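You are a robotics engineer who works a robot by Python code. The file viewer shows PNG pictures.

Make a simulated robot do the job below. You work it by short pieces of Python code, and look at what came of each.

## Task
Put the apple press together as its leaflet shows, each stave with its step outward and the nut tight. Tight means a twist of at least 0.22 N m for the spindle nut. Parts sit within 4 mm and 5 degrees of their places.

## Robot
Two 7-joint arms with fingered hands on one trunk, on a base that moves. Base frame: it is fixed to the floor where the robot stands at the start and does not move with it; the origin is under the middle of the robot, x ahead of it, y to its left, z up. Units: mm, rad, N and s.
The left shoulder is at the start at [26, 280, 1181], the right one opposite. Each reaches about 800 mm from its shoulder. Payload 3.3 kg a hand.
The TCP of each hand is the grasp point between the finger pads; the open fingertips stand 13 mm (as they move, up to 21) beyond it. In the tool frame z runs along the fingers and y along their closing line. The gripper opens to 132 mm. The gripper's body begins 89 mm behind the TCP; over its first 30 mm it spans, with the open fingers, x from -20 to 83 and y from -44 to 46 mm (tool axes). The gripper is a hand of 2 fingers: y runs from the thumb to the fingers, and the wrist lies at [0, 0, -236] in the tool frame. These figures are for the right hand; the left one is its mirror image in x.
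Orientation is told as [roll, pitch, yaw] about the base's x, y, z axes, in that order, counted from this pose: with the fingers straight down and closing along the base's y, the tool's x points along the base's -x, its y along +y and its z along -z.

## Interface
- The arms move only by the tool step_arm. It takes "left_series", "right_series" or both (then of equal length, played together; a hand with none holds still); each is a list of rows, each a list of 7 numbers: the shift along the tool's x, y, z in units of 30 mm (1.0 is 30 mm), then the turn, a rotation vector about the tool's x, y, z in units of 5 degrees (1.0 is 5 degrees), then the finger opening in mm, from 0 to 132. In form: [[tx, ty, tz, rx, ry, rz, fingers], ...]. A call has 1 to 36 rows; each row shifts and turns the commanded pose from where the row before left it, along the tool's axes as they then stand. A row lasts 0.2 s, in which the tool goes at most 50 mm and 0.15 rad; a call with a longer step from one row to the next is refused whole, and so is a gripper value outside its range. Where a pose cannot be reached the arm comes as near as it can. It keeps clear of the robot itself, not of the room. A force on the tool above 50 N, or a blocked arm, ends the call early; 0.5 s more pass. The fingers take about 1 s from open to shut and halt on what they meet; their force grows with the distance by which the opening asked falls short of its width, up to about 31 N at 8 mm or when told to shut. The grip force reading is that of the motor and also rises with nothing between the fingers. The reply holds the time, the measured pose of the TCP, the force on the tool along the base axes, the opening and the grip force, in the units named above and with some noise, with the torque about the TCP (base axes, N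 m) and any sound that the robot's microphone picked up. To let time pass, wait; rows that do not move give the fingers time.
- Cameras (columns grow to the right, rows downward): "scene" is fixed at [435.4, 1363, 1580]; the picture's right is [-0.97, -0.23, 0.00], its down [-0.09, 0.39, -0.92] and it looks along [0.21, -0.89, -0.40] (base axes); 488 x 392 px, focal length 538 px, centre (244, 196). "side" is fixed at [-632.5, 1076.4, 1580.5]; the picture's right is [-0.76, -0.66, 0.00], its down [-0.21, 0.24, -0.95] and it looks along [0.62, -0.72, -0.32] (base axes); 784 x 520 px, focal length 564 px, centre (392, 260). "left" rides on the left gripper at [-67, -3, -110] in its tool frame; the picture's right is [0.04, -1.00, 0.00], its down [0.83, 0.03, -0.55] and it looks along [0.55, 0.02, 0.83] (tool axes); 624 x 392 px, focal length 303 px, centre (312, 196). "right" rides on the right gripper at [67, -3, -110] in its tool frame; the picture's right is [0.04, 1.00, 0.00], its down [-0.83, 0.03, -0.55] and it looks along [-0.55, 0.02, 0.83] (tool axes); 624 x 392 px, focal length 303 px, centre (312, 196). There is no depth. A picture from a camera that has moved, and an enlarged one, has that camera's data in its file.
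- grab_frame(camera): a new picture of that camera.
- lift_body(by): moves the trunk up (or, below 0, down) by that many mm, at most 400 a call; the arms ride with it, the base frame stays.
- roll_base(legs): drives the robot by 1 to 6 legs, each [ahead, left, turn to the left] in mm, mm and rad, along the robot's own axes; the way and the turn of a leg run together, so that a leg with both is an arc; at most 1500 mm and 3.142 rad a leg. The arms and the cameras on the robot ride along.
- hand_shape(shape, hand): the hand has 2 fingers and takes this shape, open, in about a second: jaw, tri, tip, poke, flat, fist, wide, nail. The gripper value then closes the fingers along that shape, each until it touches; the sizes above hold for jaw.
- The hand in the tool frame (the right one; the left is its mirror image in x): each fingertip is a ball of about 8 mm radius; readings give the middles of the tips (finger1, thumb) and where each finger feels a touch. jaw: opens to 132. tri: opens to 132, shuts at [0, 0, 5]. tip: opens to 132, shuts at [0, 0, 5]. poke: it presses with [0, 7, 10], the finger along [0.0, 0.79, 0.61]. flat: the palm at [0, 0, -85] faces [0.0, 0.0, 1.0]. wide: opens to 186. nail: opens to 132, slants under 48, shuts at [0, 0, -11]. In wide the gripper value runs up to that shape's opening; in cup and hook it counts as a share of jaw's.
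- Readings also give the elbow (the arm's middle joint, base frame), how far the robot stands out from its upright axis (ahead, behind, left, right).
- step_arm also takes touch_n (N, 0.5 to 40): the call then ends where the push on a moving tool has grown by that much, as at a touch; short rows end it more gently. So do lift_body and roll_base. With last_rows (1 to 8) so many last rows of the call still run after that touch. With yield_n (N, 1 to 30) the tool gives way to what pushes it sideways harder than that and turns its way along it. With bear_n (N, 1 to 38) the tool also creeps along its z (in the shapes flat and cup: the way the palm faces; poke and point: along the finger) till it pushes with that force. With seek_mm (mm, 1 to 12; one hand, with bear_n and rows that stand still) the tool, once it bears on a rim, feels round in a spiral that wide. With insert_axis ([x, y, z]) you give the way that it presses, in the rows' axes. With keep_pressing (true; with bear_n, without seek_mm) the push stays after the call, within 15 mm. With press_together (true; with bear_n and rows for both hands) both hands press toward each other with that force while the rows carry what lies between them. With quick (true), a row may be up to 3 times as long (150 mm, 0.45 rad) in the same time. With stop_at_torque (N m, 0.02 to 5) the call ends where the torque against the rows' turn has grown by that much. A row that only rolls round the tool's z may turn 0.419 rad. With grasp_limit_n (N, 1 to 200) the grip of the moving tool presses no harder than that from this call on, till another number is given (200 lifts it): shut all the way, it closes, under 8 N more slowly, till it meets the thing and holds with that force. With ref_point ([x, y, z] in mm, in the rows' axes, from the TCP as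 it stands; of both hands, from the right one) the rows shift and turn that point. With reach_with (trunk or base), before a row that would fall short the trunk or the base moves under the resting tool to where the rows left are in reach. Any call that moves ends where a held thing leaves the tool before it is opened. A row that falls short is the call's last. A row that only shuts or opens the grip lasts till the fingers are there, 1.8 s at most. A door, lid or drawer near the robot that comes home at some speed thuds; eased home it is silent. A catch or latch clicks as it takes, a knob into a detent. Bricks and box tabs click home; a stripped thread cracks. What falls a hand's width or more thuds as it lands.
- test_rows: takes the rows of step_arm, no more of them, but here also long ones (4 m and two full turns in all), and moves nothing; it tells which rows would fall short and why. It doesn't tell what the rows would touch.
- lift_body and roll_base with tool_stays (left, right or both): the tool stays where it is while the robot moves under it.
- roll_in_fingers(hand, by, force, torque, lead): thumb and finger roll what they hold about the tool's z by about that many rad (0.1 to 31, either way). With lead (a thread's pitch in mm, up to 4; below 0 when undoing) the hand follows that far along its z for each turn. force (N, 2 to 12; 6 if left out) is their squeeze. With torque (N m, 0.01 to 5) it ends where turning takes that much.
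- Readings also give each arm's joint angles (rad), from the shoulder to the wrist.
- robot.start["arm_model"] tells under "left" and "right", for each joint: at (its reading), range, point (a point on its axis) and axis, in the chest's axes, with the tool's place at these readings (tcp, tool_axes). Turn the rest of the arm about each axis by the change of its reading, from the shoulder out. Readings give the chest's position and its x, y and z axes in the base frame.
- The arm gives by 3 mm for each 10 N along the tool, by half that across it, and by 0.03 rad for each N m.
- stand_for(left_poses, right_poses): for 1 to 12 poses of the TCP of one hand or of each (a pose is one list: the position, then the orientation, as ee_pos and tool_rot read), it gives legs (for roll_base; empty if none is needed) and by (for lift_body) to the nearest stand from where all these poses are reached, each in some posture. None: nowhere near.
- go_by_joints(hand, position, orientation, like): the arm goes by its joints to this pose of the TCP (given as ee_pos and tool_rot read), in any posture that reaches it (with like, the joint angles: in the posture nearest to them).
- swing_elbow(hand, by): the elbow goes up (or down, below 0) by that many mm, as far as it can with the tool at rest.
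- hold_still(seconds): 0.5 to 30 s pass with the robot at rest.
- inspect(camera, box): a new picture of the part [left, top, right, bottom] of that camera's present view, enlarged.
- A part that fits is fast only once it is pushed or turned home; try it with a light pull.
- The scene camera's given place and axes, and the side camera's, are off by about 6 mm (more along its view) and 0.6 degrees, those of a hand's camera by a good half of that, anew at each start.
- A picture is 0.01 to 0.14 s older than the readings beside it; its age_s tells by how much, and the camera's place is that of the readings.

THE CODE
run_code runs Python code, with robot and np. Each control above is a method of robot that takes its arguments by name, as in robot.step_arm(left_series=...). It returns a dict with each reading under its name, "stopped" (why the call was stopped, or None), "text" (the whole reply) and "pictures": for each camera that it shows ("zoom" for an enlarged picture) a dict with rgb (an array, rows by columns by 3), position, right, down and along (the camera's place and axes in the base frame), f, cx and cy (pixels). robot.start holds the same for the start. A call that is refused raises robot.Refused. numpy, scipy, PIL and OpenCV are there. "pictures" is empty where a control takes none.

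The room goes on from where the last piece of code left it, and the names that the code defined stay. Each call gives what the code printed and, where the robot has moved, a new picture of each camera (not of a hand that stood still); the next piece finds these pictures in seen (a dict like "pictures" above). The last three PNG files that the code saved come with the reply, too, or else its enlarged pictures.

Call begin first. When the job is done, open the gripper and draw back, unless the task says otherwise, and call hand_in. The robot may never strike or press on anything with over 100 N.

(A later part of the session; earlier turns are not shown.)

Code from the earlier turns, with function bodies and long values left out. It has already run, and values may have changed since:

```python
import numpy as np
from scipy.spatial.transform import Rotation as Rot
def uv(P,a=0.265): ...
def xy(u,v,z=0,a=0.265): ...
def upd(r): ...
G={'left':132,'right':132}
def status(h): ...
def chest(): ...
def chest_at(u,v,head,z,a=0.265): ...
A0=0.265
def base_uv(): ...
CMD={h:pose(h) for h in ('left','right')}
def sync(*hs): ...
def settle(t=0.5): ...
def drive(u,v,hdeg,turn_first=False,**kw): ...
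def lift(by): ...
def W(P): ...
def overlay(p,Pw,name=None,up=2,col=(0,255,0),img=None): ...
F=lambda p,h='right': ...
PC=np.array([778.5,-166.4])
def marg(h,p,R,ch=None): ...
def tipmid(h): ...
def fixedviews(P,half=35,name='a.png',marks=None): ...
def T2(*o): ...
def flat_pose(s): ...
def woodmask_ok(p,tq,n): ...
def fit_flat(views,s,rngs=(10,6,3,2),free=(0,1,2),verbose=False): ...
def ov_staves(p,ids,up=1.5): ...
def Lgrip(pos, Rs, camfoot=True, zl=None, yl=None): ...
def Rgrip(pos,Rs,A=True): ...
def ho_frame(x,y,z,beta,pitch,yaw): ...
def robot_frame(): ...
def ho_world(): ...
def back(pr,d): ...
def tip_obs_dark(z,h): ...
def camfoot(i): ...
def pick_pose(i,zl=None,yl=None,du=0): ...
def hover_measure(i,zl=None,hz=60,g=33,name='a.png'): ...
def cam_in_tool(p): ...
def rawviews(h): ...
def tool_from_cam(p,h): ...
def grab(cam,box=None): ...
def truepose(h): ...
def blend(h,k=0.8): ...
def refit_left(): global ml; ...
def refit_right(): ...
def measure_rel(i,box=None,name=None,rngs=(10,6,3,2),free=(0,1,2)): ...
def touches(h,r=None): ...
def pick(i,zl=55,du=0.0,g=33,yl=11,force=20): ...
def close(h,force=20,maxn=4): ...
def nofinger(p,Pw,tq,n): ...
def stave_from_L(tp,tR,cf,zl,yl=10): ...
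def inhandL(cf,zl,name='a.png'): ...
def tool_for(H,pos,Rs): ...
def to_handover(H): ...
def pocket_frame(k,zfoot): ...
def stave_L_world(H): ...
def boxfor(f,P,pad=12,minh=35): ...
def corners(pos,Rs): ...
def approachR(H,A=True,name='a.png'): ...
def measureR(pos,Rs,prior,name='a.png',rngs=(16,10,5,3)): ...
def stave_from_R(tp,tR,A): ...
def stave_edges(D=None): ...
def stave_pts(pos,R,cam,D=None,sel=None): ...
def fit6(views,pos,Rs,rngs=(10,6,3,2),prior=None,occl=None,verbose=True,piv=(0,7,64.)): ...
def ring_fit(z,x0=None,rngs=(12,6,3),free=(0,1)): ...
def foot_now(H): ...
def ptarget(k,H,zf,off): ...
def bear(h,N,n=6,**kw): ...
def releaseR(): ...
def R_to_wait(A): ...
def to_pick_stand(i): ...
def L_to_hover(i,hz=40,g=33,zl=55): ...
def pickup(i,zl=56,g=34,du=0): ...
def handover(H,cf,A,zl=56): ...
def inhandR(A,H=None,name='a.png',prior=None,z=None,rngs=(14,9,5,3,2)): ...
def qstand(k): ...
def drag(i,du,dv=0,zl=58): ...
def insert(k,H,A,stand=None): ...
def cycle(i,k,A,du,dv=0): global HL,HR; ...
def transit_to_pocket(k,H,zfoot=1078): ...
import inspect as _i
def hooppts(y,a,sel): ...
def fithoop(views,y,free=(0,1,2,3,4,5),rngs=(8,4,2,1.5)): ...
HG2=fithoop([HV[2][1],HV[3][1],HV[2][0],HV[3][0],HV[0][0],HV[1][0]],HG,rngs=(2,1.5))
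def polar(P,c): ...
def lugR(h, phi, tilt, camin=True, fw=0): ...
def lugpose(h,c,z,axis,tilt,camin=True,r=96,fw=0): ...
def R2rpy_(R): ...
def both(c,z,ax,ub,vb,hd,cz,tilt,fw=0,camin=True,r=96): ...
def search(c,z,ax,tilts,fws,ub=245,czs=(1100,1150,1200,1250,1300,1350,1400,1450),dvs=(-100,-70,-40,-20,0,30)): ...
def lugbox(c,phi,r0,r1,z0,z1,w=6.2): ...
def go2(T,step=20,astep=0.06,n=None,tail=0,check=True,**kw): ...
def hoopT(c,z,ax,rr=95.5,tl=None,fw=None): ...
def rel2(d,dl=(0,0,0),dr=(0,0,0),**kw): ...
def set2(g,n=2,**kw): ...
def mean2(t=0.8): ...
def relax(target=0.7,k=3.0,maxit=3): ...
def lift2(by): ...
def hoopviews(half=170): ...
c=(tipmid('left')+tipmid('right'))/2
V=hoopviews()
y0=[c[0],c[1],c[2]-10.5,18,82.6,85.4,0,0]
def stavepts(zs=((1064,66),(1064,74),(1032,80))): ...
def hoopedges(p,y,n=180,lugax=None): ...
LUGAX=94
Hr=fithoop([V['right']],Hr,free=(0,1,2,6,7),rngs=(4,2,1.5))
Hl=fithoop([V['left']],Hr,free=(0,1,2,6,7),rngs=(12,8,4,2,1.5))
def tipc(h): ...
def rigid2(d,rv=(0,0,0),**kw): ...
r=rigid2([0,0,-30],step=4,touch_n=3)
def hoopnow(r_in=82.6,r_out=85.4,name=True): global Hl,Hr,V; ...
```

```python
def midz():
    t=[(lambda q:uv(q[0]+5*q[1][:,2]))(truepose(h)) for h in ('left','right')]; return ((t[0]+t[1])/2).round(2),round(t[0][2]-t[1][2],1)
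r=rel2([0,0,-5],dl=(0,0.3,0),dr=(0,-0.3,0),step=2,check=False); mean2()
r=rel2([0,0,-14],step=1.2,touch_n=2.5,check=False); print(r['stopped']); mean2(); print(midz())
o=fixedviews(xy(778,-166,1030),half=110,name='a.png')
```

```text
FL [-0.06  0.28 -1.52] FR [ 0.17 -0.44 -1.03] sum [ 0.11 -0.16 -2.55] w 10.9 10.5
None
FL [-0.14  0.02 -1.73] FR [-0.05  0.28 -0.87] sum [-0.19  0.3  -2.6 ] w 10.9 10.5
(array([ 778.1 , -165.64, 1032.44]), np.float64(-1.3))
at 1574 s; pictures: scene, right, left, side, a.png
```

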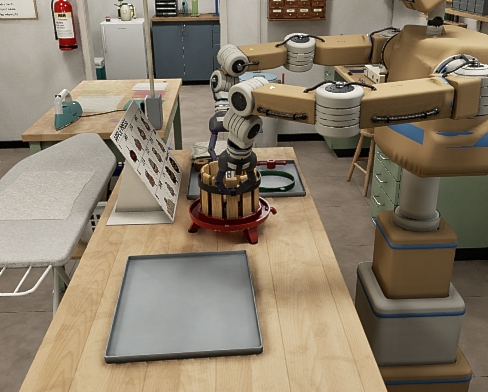

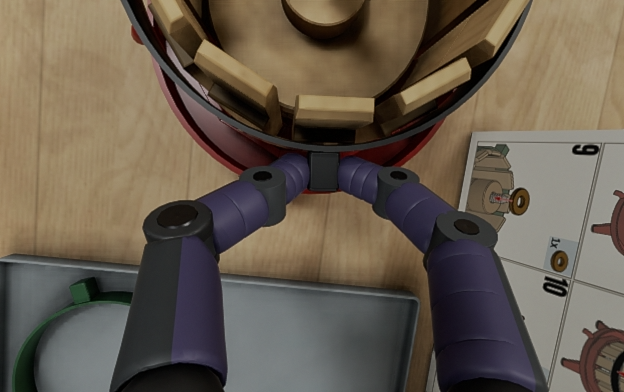

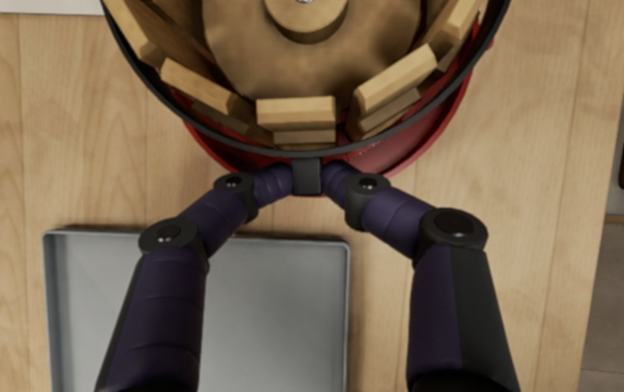

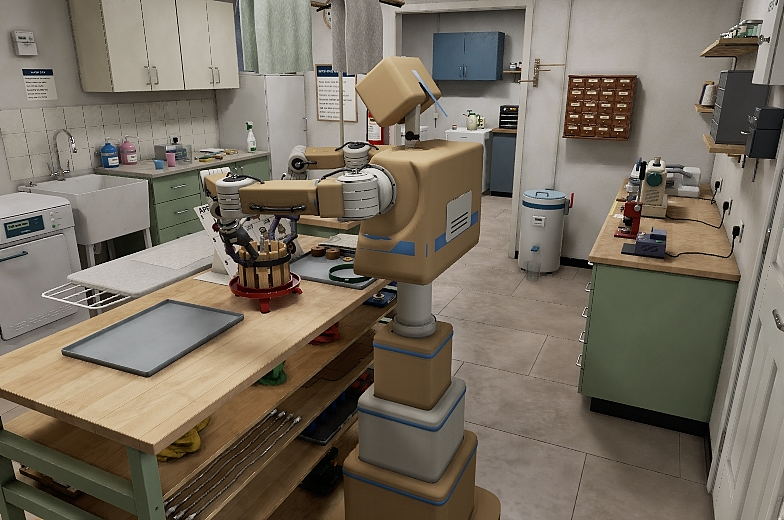

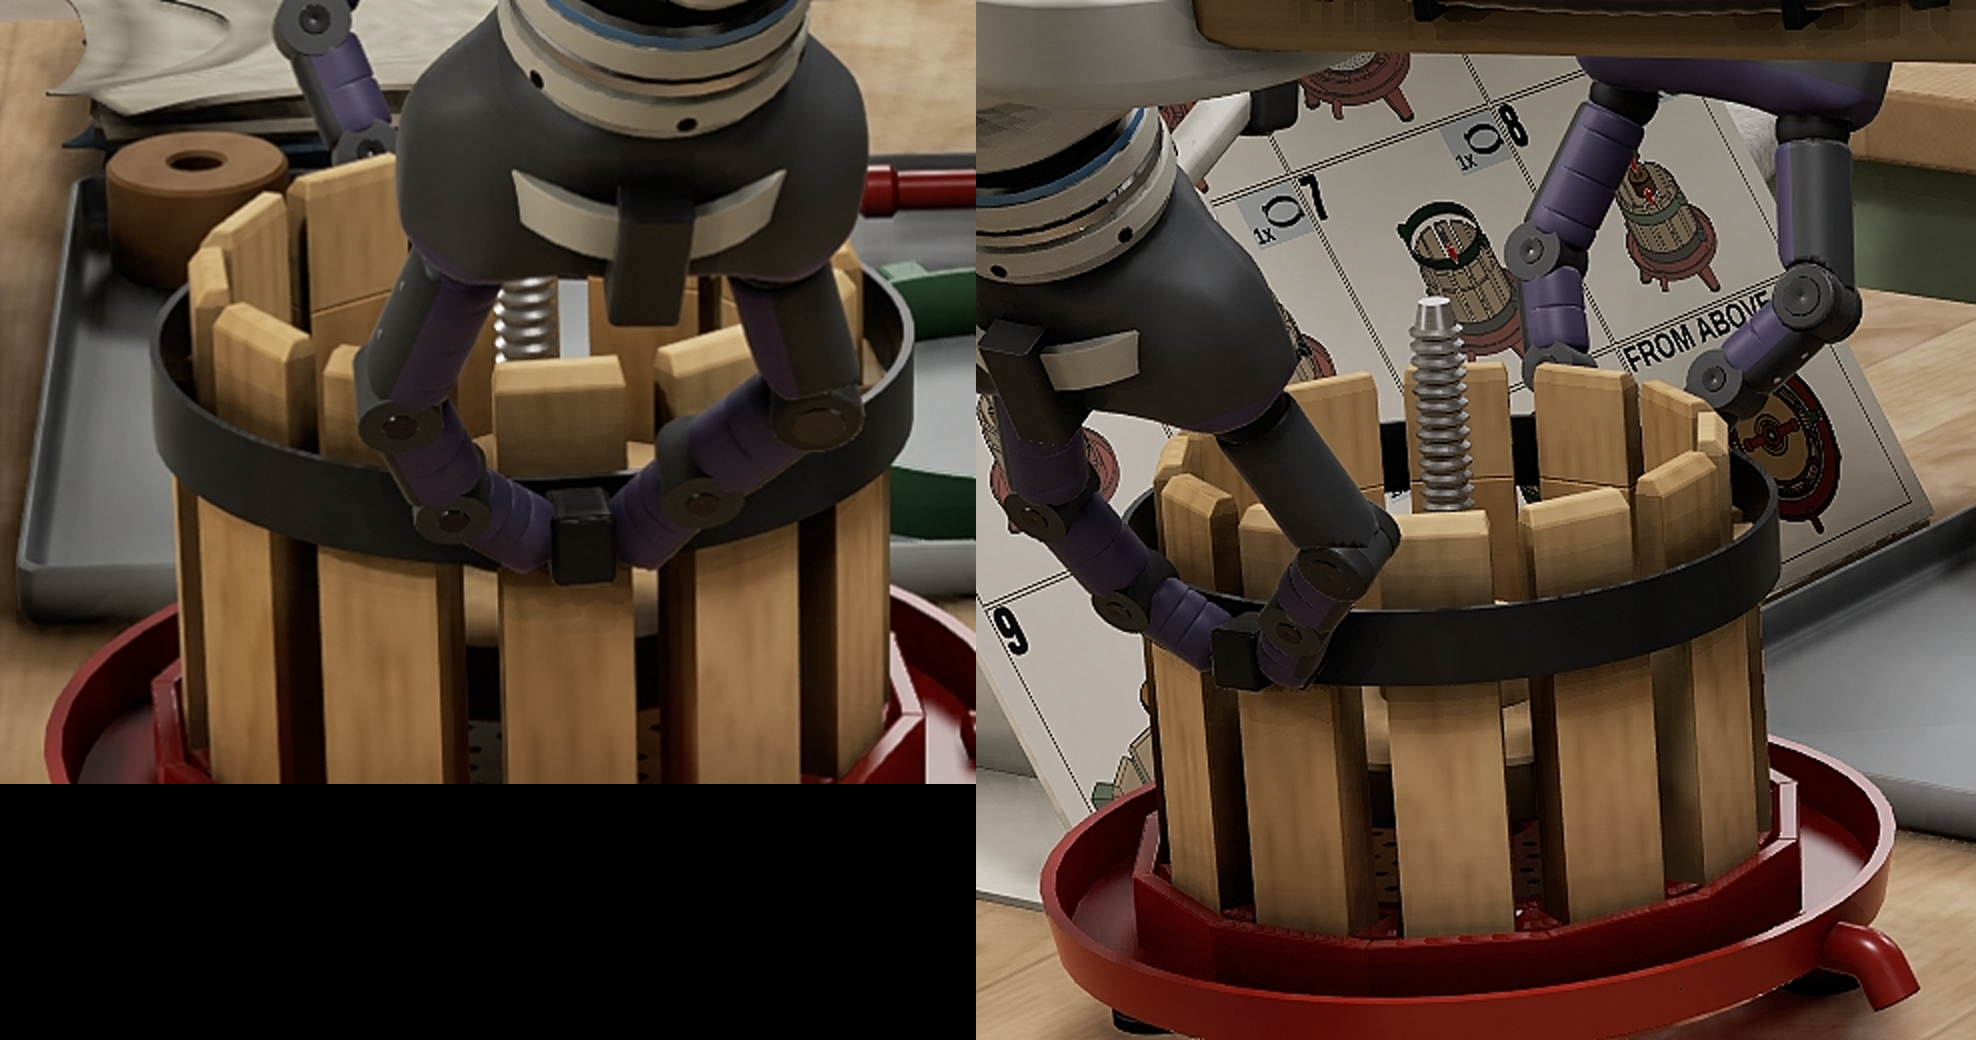

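```python
for dz in (-20,-20,-20):
    r=rel2([0,0,dz],step=2.5,touch_n=2.5); print(r['stopped']); a,b=mean2(); print(midz())
    if r['stopped']: break
o=fixedviews(xy(778,-166,1020),half=130,name='a.png')
```

```text
None
FL [-0.13 -0.39 -1.67] FR [ 0.1   0.17 -1.26] sum [-0.03 -0.22 -2.93] w 10.9 10.5
(array([ 778.18, -165.51, 1012.34]), np.float64(-0.3))
None
FL [ 0.1  -0.76 -1.62] FR [-0.26  0.59 -1.03] sum [-0.16 -0.17 -2.65] w 10.8 10.5
(array([ 778.43, -165.49,  991.77]), np.float64(-1.3))
None
FL [-0.07  0.65 -1.53] FR [ 0.21 -0.14 -0.78] sum [ 0.14  0.51 -2.31] w 10.6 10.5
(array([ 778.54, -166.24,  971.88]), np.float64(-1.2))
at 1583 s; pictures: scene, right, left, side, a.png
```

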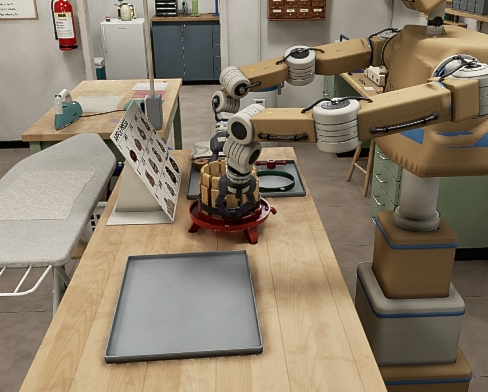

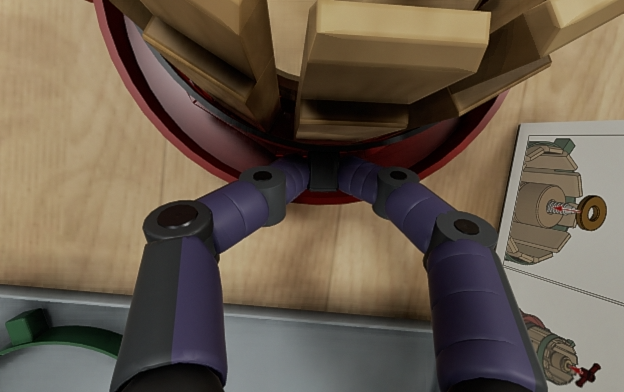

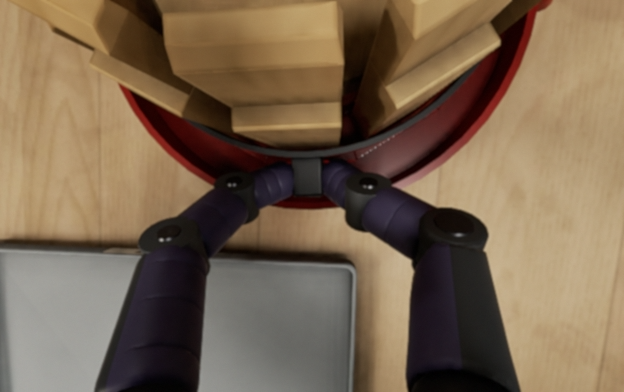

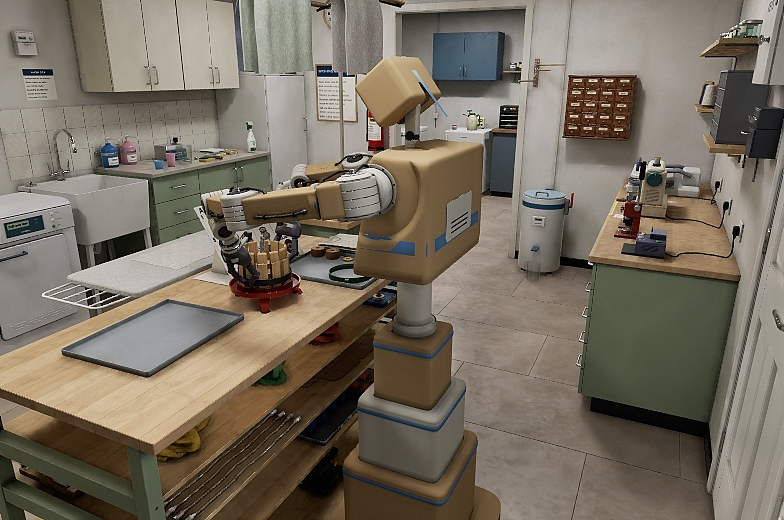

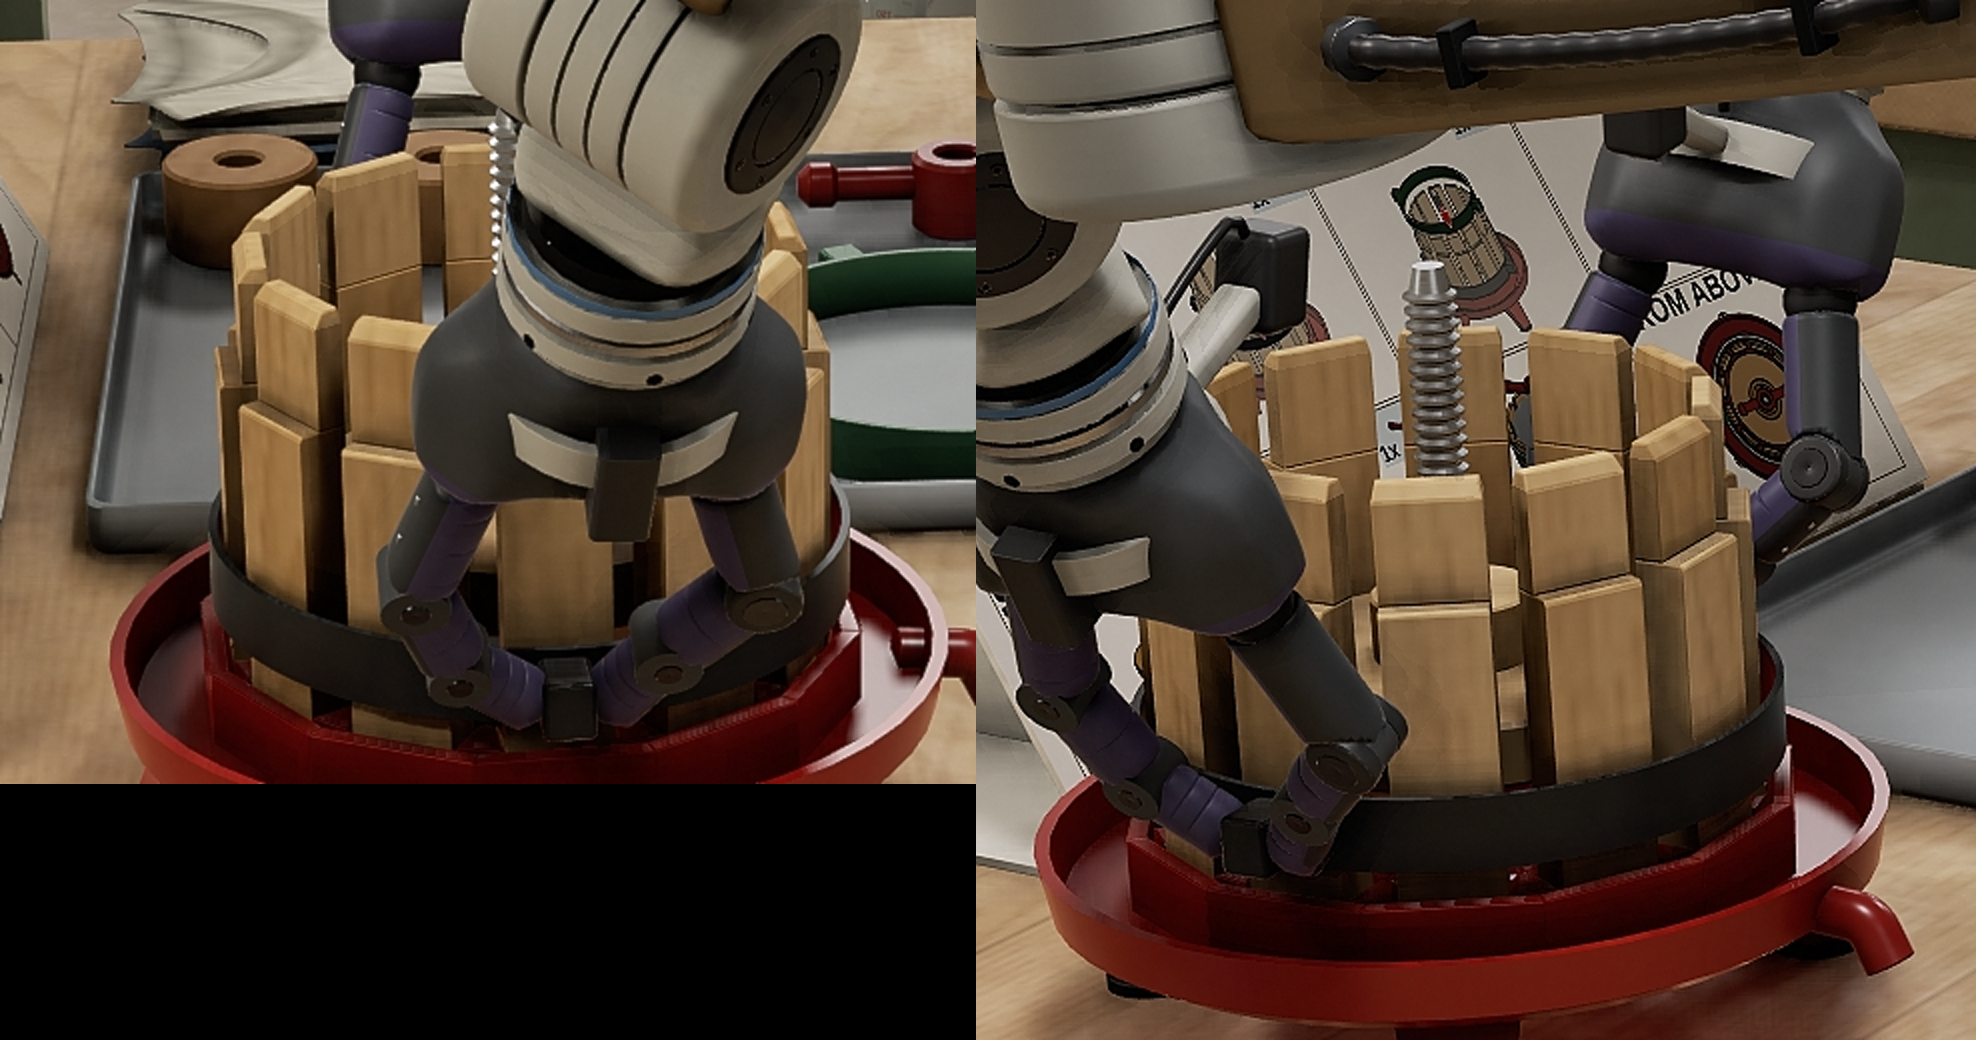

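```python
r=rel2([0,0,-18],step=1.2,touch_n=2.5); print(r['stopped']); a,b=mean2(); print(midz())
o=fixedviews(xy(778,-166,980),half=130,name='a.png')
```

```text
STOPPED: stopped in row 10 (left hand): the force on the tool changed by as much as was asked; the commanded pose now lies on the row's line, as far along as the tool got
stopped in row 10 (left hand): the force on the tool changed by as much as was asked; the commanded pose now lies on the row's line, as far along as the tool got
FL [ 0.18 -0.07 -0.85] FR [ 0.86 -0.73 -1.16] sum [ 1.04 -0.8  -2.01] w 10.6 10.4
(array([ 777.32, -165.5 ,  962.48]), np.float64(-0.3))
at 1586 s; pictures: scene, right, left, side, a.png
```

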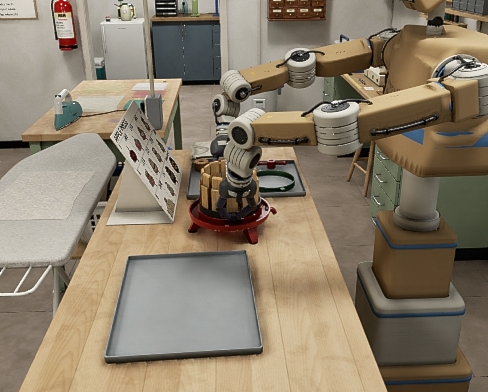

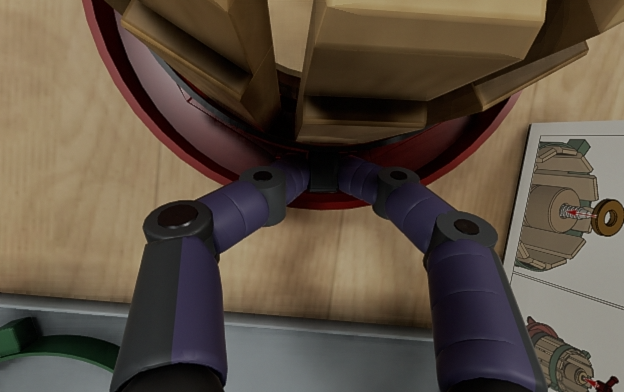

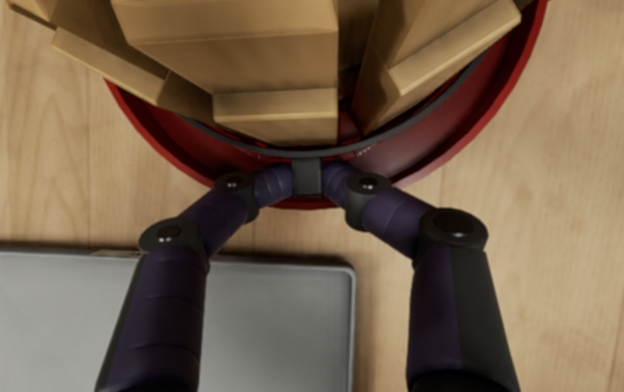

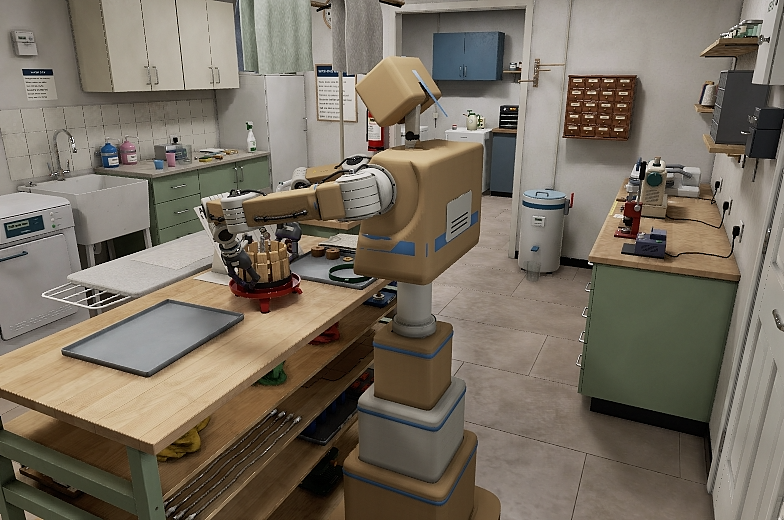

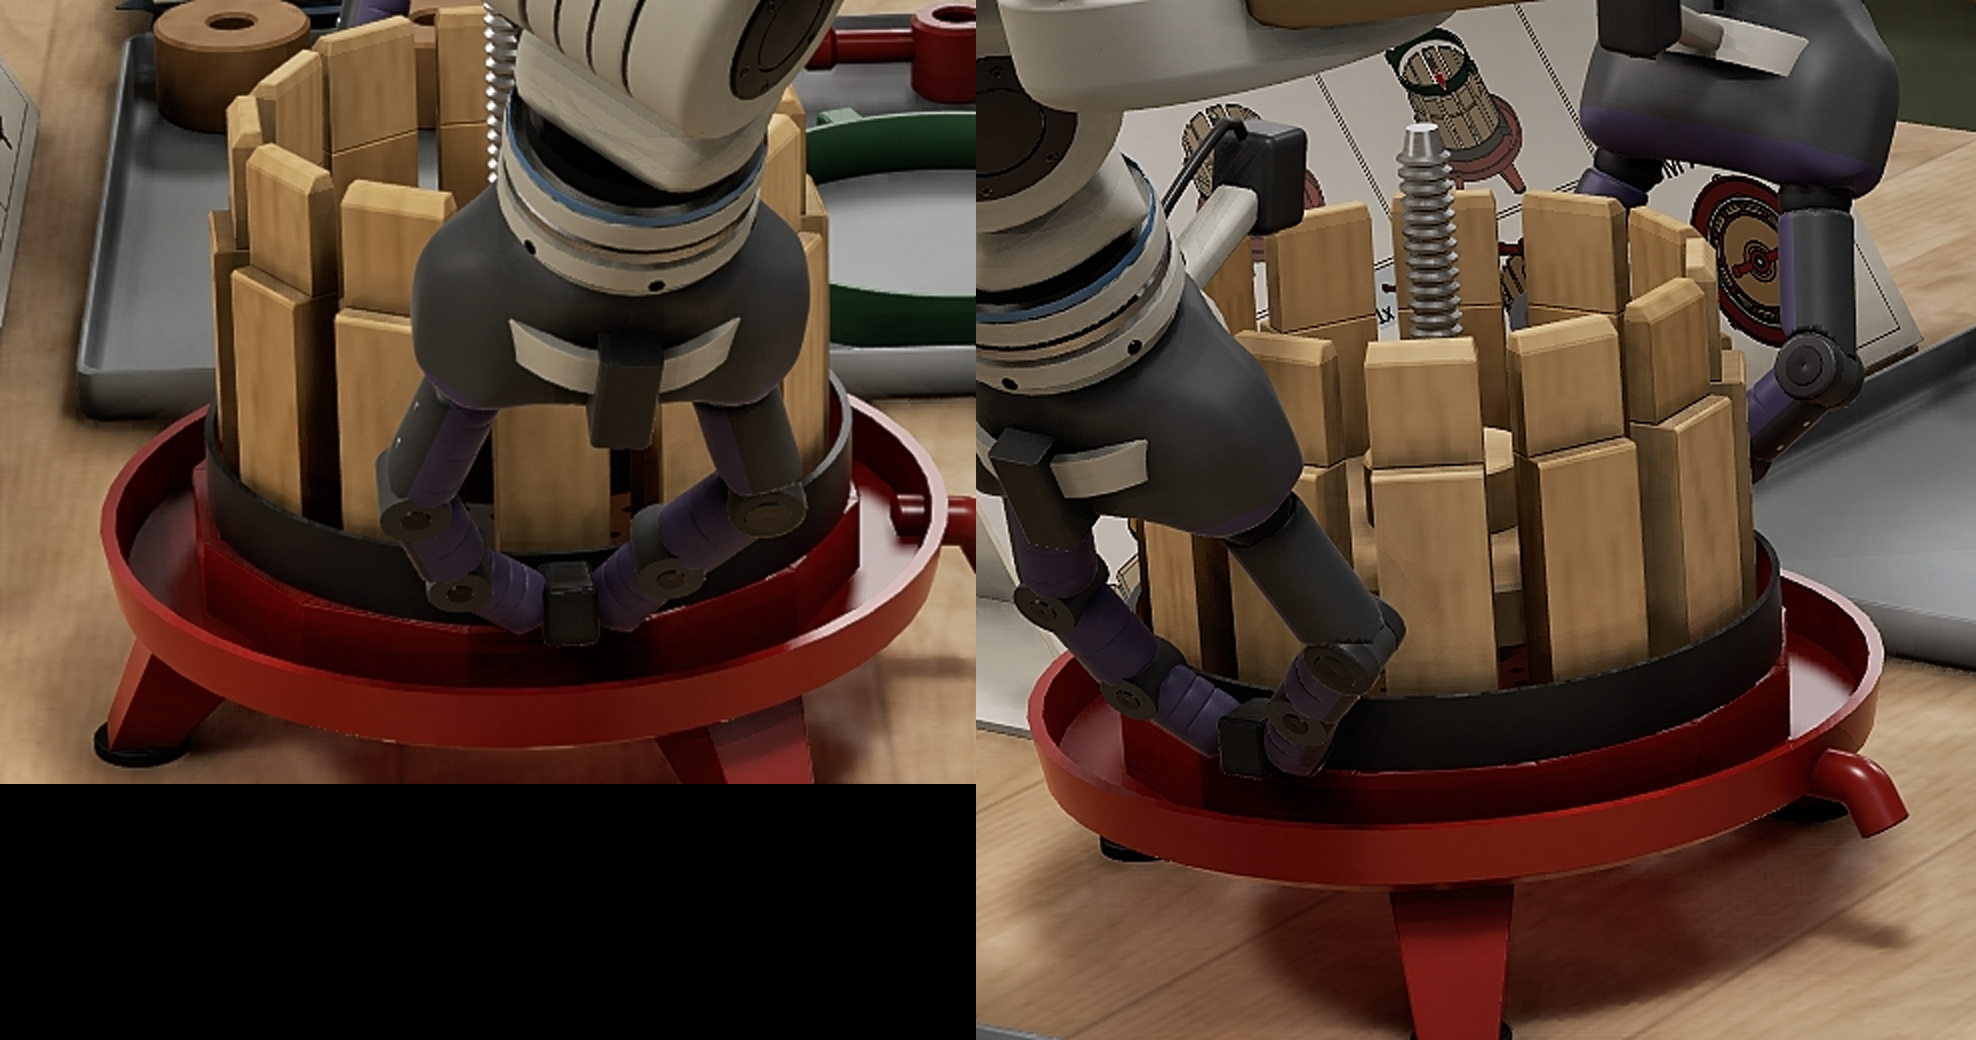

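```python
r=rel2([0.8,-0.5,-0.5],n=1,check=False); mean2()
for i in range(7):
    r=rel2([0,0,-1],n=1,check=False); a,b=mean2(); print(midz())
    if a[2]+b[2]>3: break
```

```text
FL [-0.24 -1.21 -1.09] FR [ 0.16  1.15 -1.19] sum [-0.08 -0.06 -2.28] w 10.6 10.4
FL [ 1.14 -1.33  1.58] FR [ 0.33  0.54 -1.03] sum [ 1.47 -0.79  0.55] w 10.6 10.4
(array([ 778.52, -165.66,  961.27]), np.float64(-1.6))
FL [-1.09 -1.7   4.4 ] FR [ 0.35  1.   -0.58] sum [-0.74 -0.7   3.82] w 10.6 10.4
(array([ 778.4 , -165.77,  961.23]), np.float64(-1.3))
at 1591 s; pictures: scene, side
```

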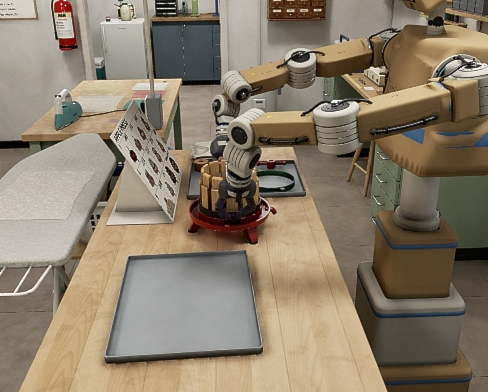

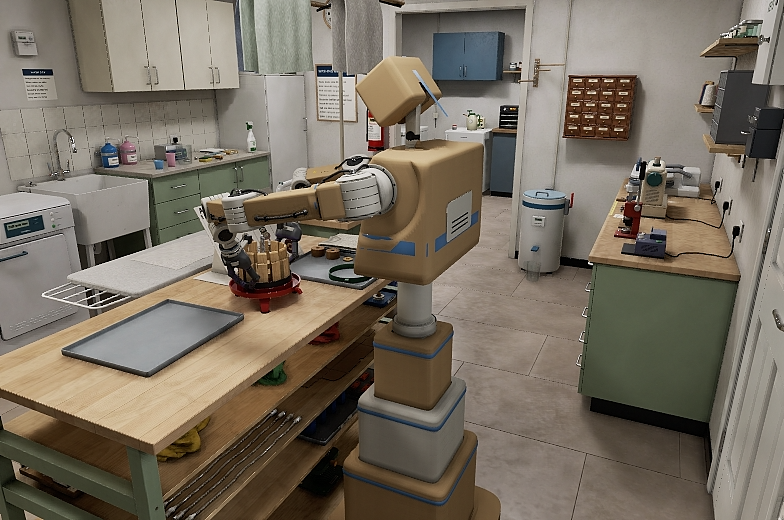

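```python
r=rel2([0,0,0],dl=(0,0,0.9),dr=(0,0,-0.8),n=1,check=False); a,b=mean2()
for i in range(5):
    if b[2]>0.8: break
    r=rel2([0,0,0],dr=(0,0,-0.8),n=1,check=False); a,b=mean2()
print(midz())
assert b[2]>0.5
set2(26,4); mean2(); status('left'); status('right')
```

```text
FL [-0.9  -1.69  2.88] FR [0.19 1.51 2.3 ] sum [-0.71 -0.18  5.18] w 10.6 10.4
(array([ 778.46, -165.67,  961.15]), np.float64(-0.8))
FL [-0.09  0.19 -0.18] FR [-0.02 -0.03 -0.2 ] sum [-0.11  0.16 -0.38] w 28.2 26.8
left pos [759.5 135.  967. ] rot [0.068, -0.494, -1.239] F [0.1, -0.2, -0.6] M [-0.02, 0.01, -0.01] w 28.2 gf 0.1 q [ 1.38  0.26 -1.53  0.92 -1.07  0.18  2.31]
right pos [827.6 -46.5 964.5] rot [0.074, 0.474, -1.175] F [-0.4, -0.1, 0.2] M [0.01, -0.01, 0.01] w 26.8 gf 0.0 q [ 1.47 -0.05 -2.05  0.35 -0.95  0.8   2.13]
at 1595 s; pictures: scene, right, left, side
```

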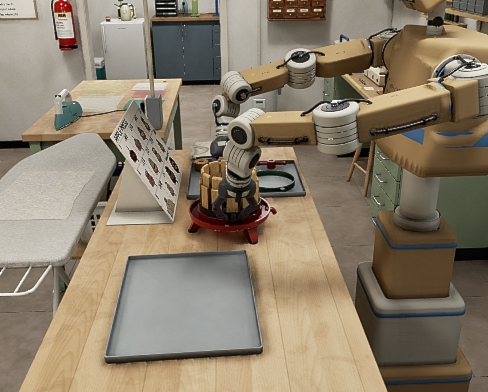

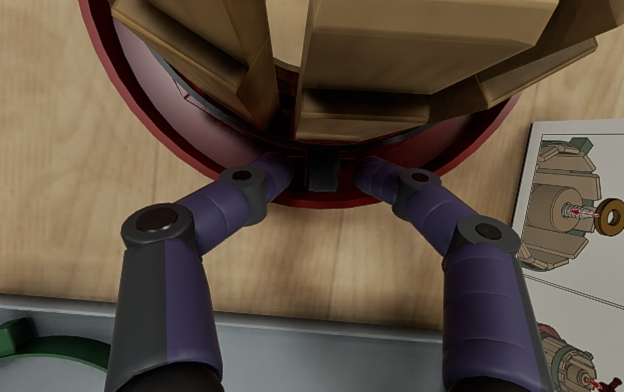

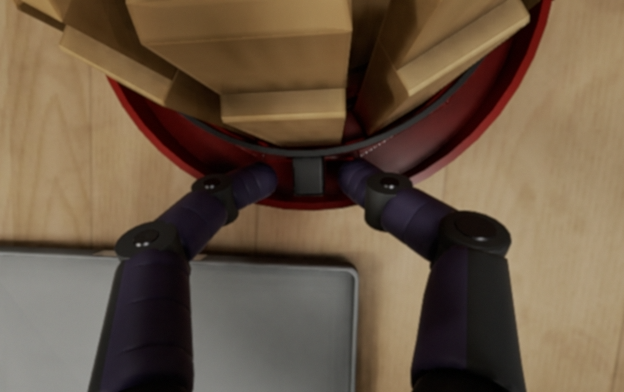

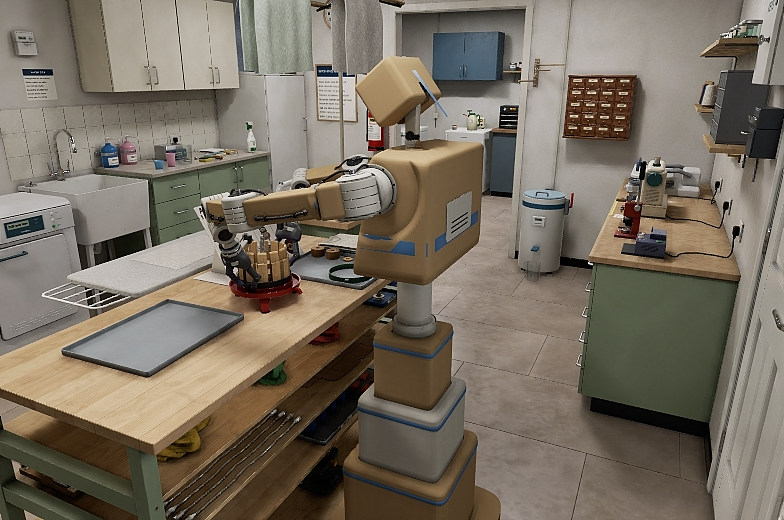

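```python
r=rel2([0,0,40],dl=(-1,12,0),dr=(1,-12,0),step=6,touch_n=4); print(r['stopped'])
r=rel2([-15,0,50],dl=(0,5,0),dr=(0,-5,0),step=12); lift2(90); print(tipmid('left'),tipmid('right'),chest()[0])
o=fixedviews(xy(778,-166,990),half=130,name='a.png')
```

```text
None
None [ 0.  -1.8 91.4]
[ 754.46  -54.11 1139.51] [ 773.91 -276.29 1142.07] [ 287.4  -90.4 1413. ]
at 1601 s; pictures: scene, right, left, side, a.png
```

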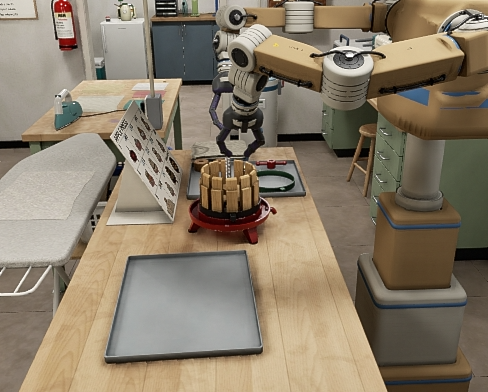

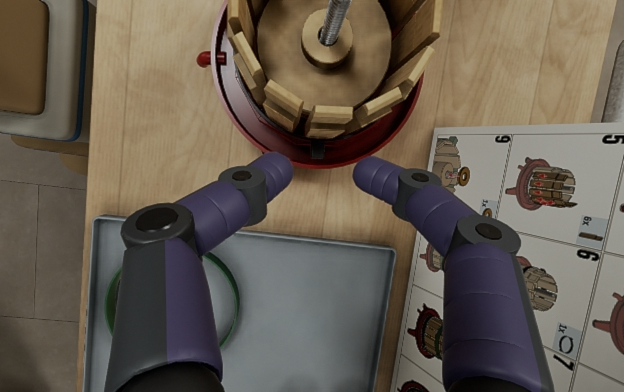

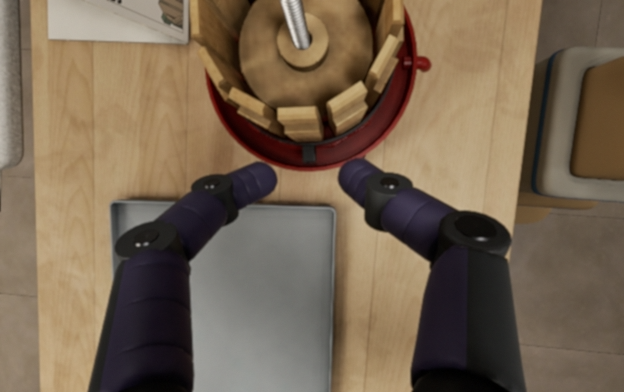

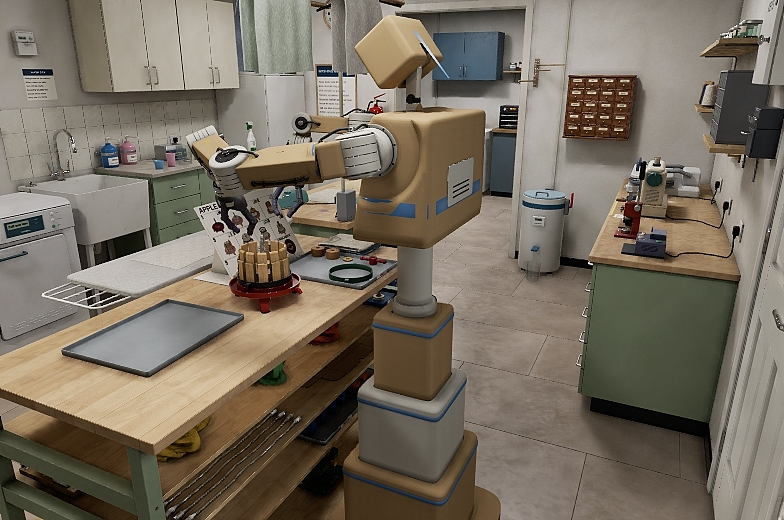

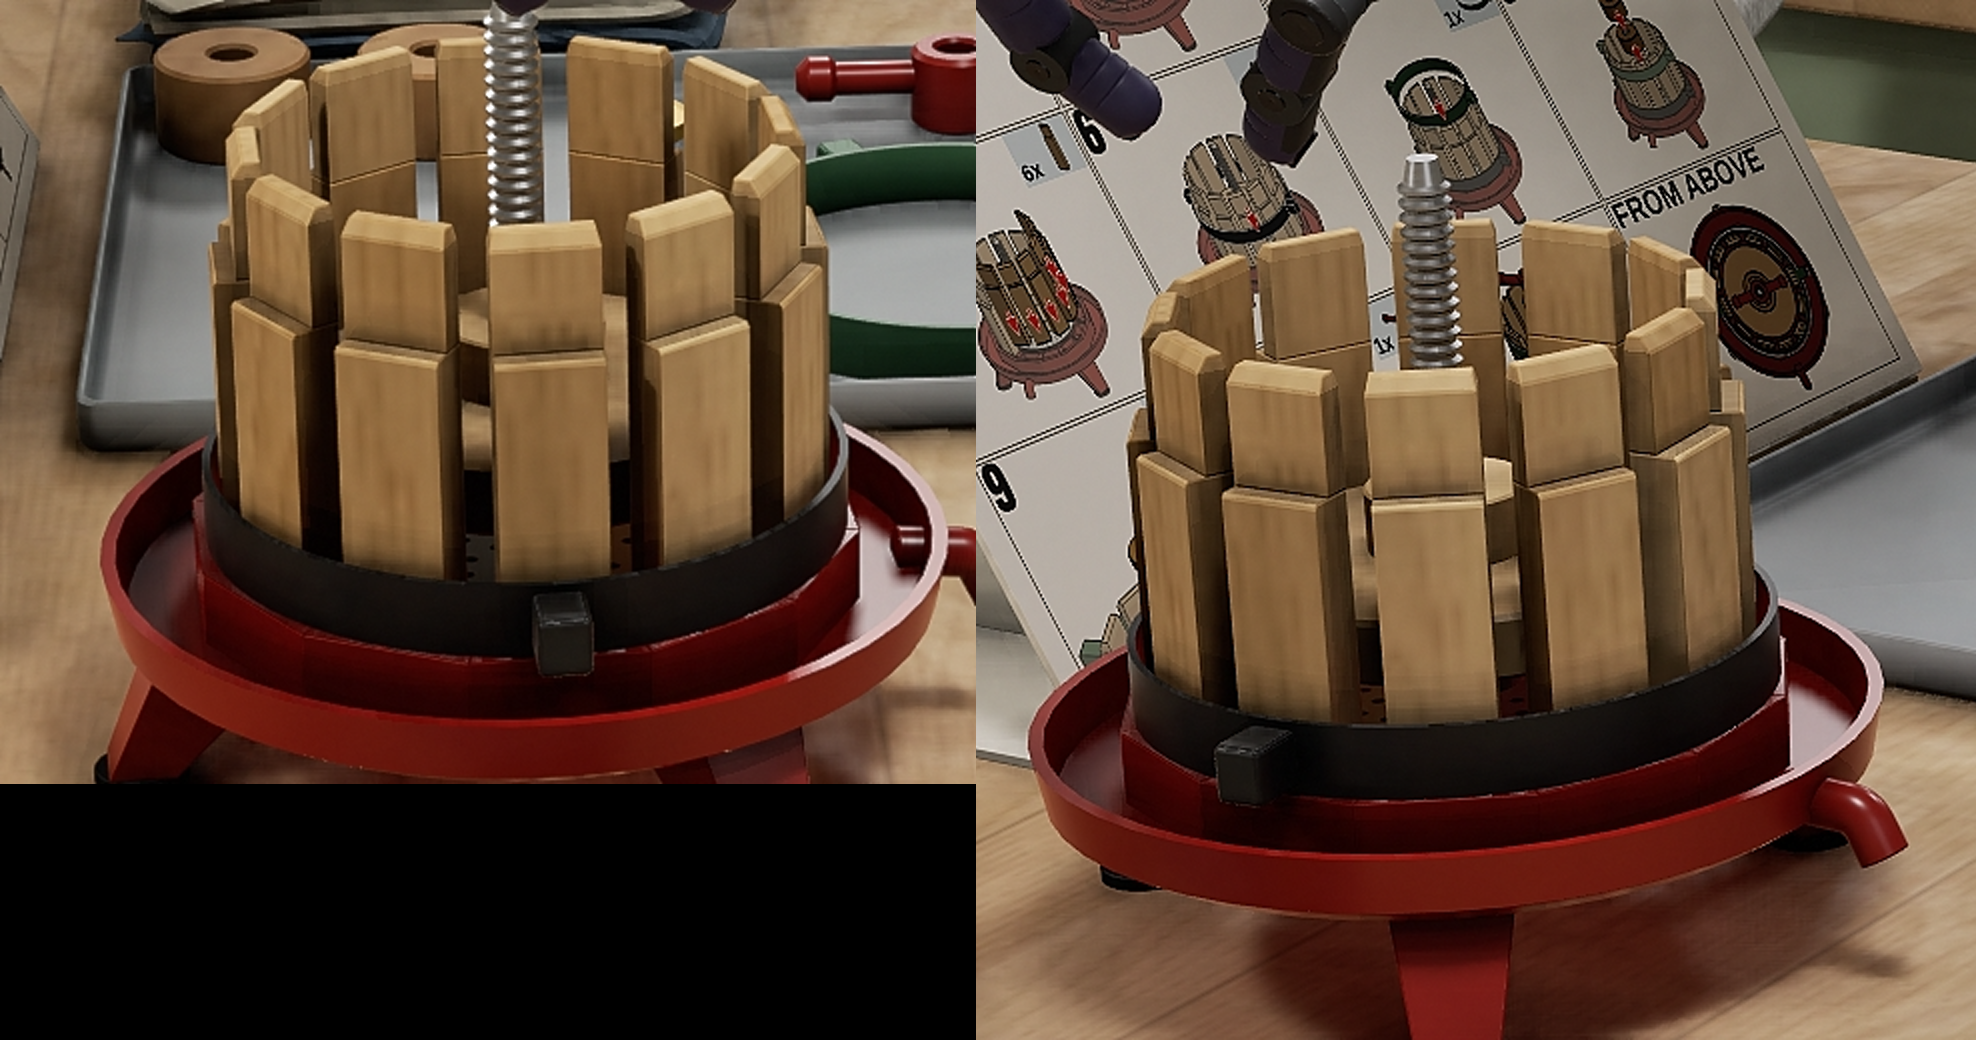

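```python
drive(175,-490,0)
FW=3; TL={'left':25,'right':25}; HGc=HG2[:2].copy()
bu,bv,_=base_uv()
for cz in (1200,1250,1300):
    ch=chest_at(bu,bv,A0,cz); print(cz,[marg(h,*lugpose(h,HGc,896,110.3,25,True,90.5,FW),ch) for h in ('left','right')])
G['left']=G['right']=23
r=go2(hoopT(HGc,1120,110.3,90.5),step=30)
lift(-110); r=upd(robot.lift_body(by=-50,tool_stays='both')); settle(); sync(); print(chest()[0]); status('left'); status('right')
LUGAX=110
V={h:F(grab(h),h) for h in ('left','right')}
for h in V: H=fithoop([V[h]],HG2,free=(0,1),rngs=(5,3,2)); overlay(V[h],np.vstack([hooppts(H,*hoopedges(V[h],H))[0],lugbox(H,110.3,80,96,887,902,6.5),lugbox(H,290.3,80,96,887,902,6.5)]),h+'.png',col=(255,0,0))
```

```text
base [ 174.01 -488.22   -0.92]
1200 [(np.float64(0.63), array([ 1.74,  0.48, -1.93,  1.79, -0.83, -0.01, -3.05])), (np.float64(0.43), array([ 1.68,  0.03, -2.12,  0.79, -0.91,  0.81,  2.21]))]
1250 [(np.float64(0.64), array([ 1.59,  0.47, -1.92,  1.72, -0.79, -0.09,  3.13])), (np.float64(0.39), array([ 1.57, -0.01, -2.17,  0.68, -0.83,  0.81,  2.19]))]
1300 [(np.float64(0.68), array([ 1.43,  0.45, -1.89,  1.61, -0.75, -0.15,  3.  ])), (np.float64(0.28), array([ 1.42, -0.11, -2.28,  0.43, -0.75,  0.9 ,  2.16]))]
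[ 302.6 -426.4 1300.9]
left pos [ 690.8 -215.2 1014.5] rot [0.056, -0.439, -0.991] F [0.0, -0.3, -0.4] M [0.03, 0.02, -0.04] w 24.0 gf 0.0 q [ 1.27  0.48 -1.11  1.72 -1.46 -0.25  3.02]
right pos [ 793.8 -366.7 1013.4] rot [0.059, 0.438, -0.926] F [0.5, -0.1, -0.2] M [-0.03, 0.01, 0.01] w 22.6 gf 0.0 q [ 1.64 -0.07 -1.91  0.52 -1.25  0.73  1.89]
hoop [ 638.   -474.6   886.04   17.55   76.63   79.85] [0. 0.] 98 0.32
hoop [ 638.21 -478.96  886.04   17.55   76.63   79.85] [0. 0.] 128 0.62
at 1610 s; pictures: scene, right, left, side, left.png, right.png
```

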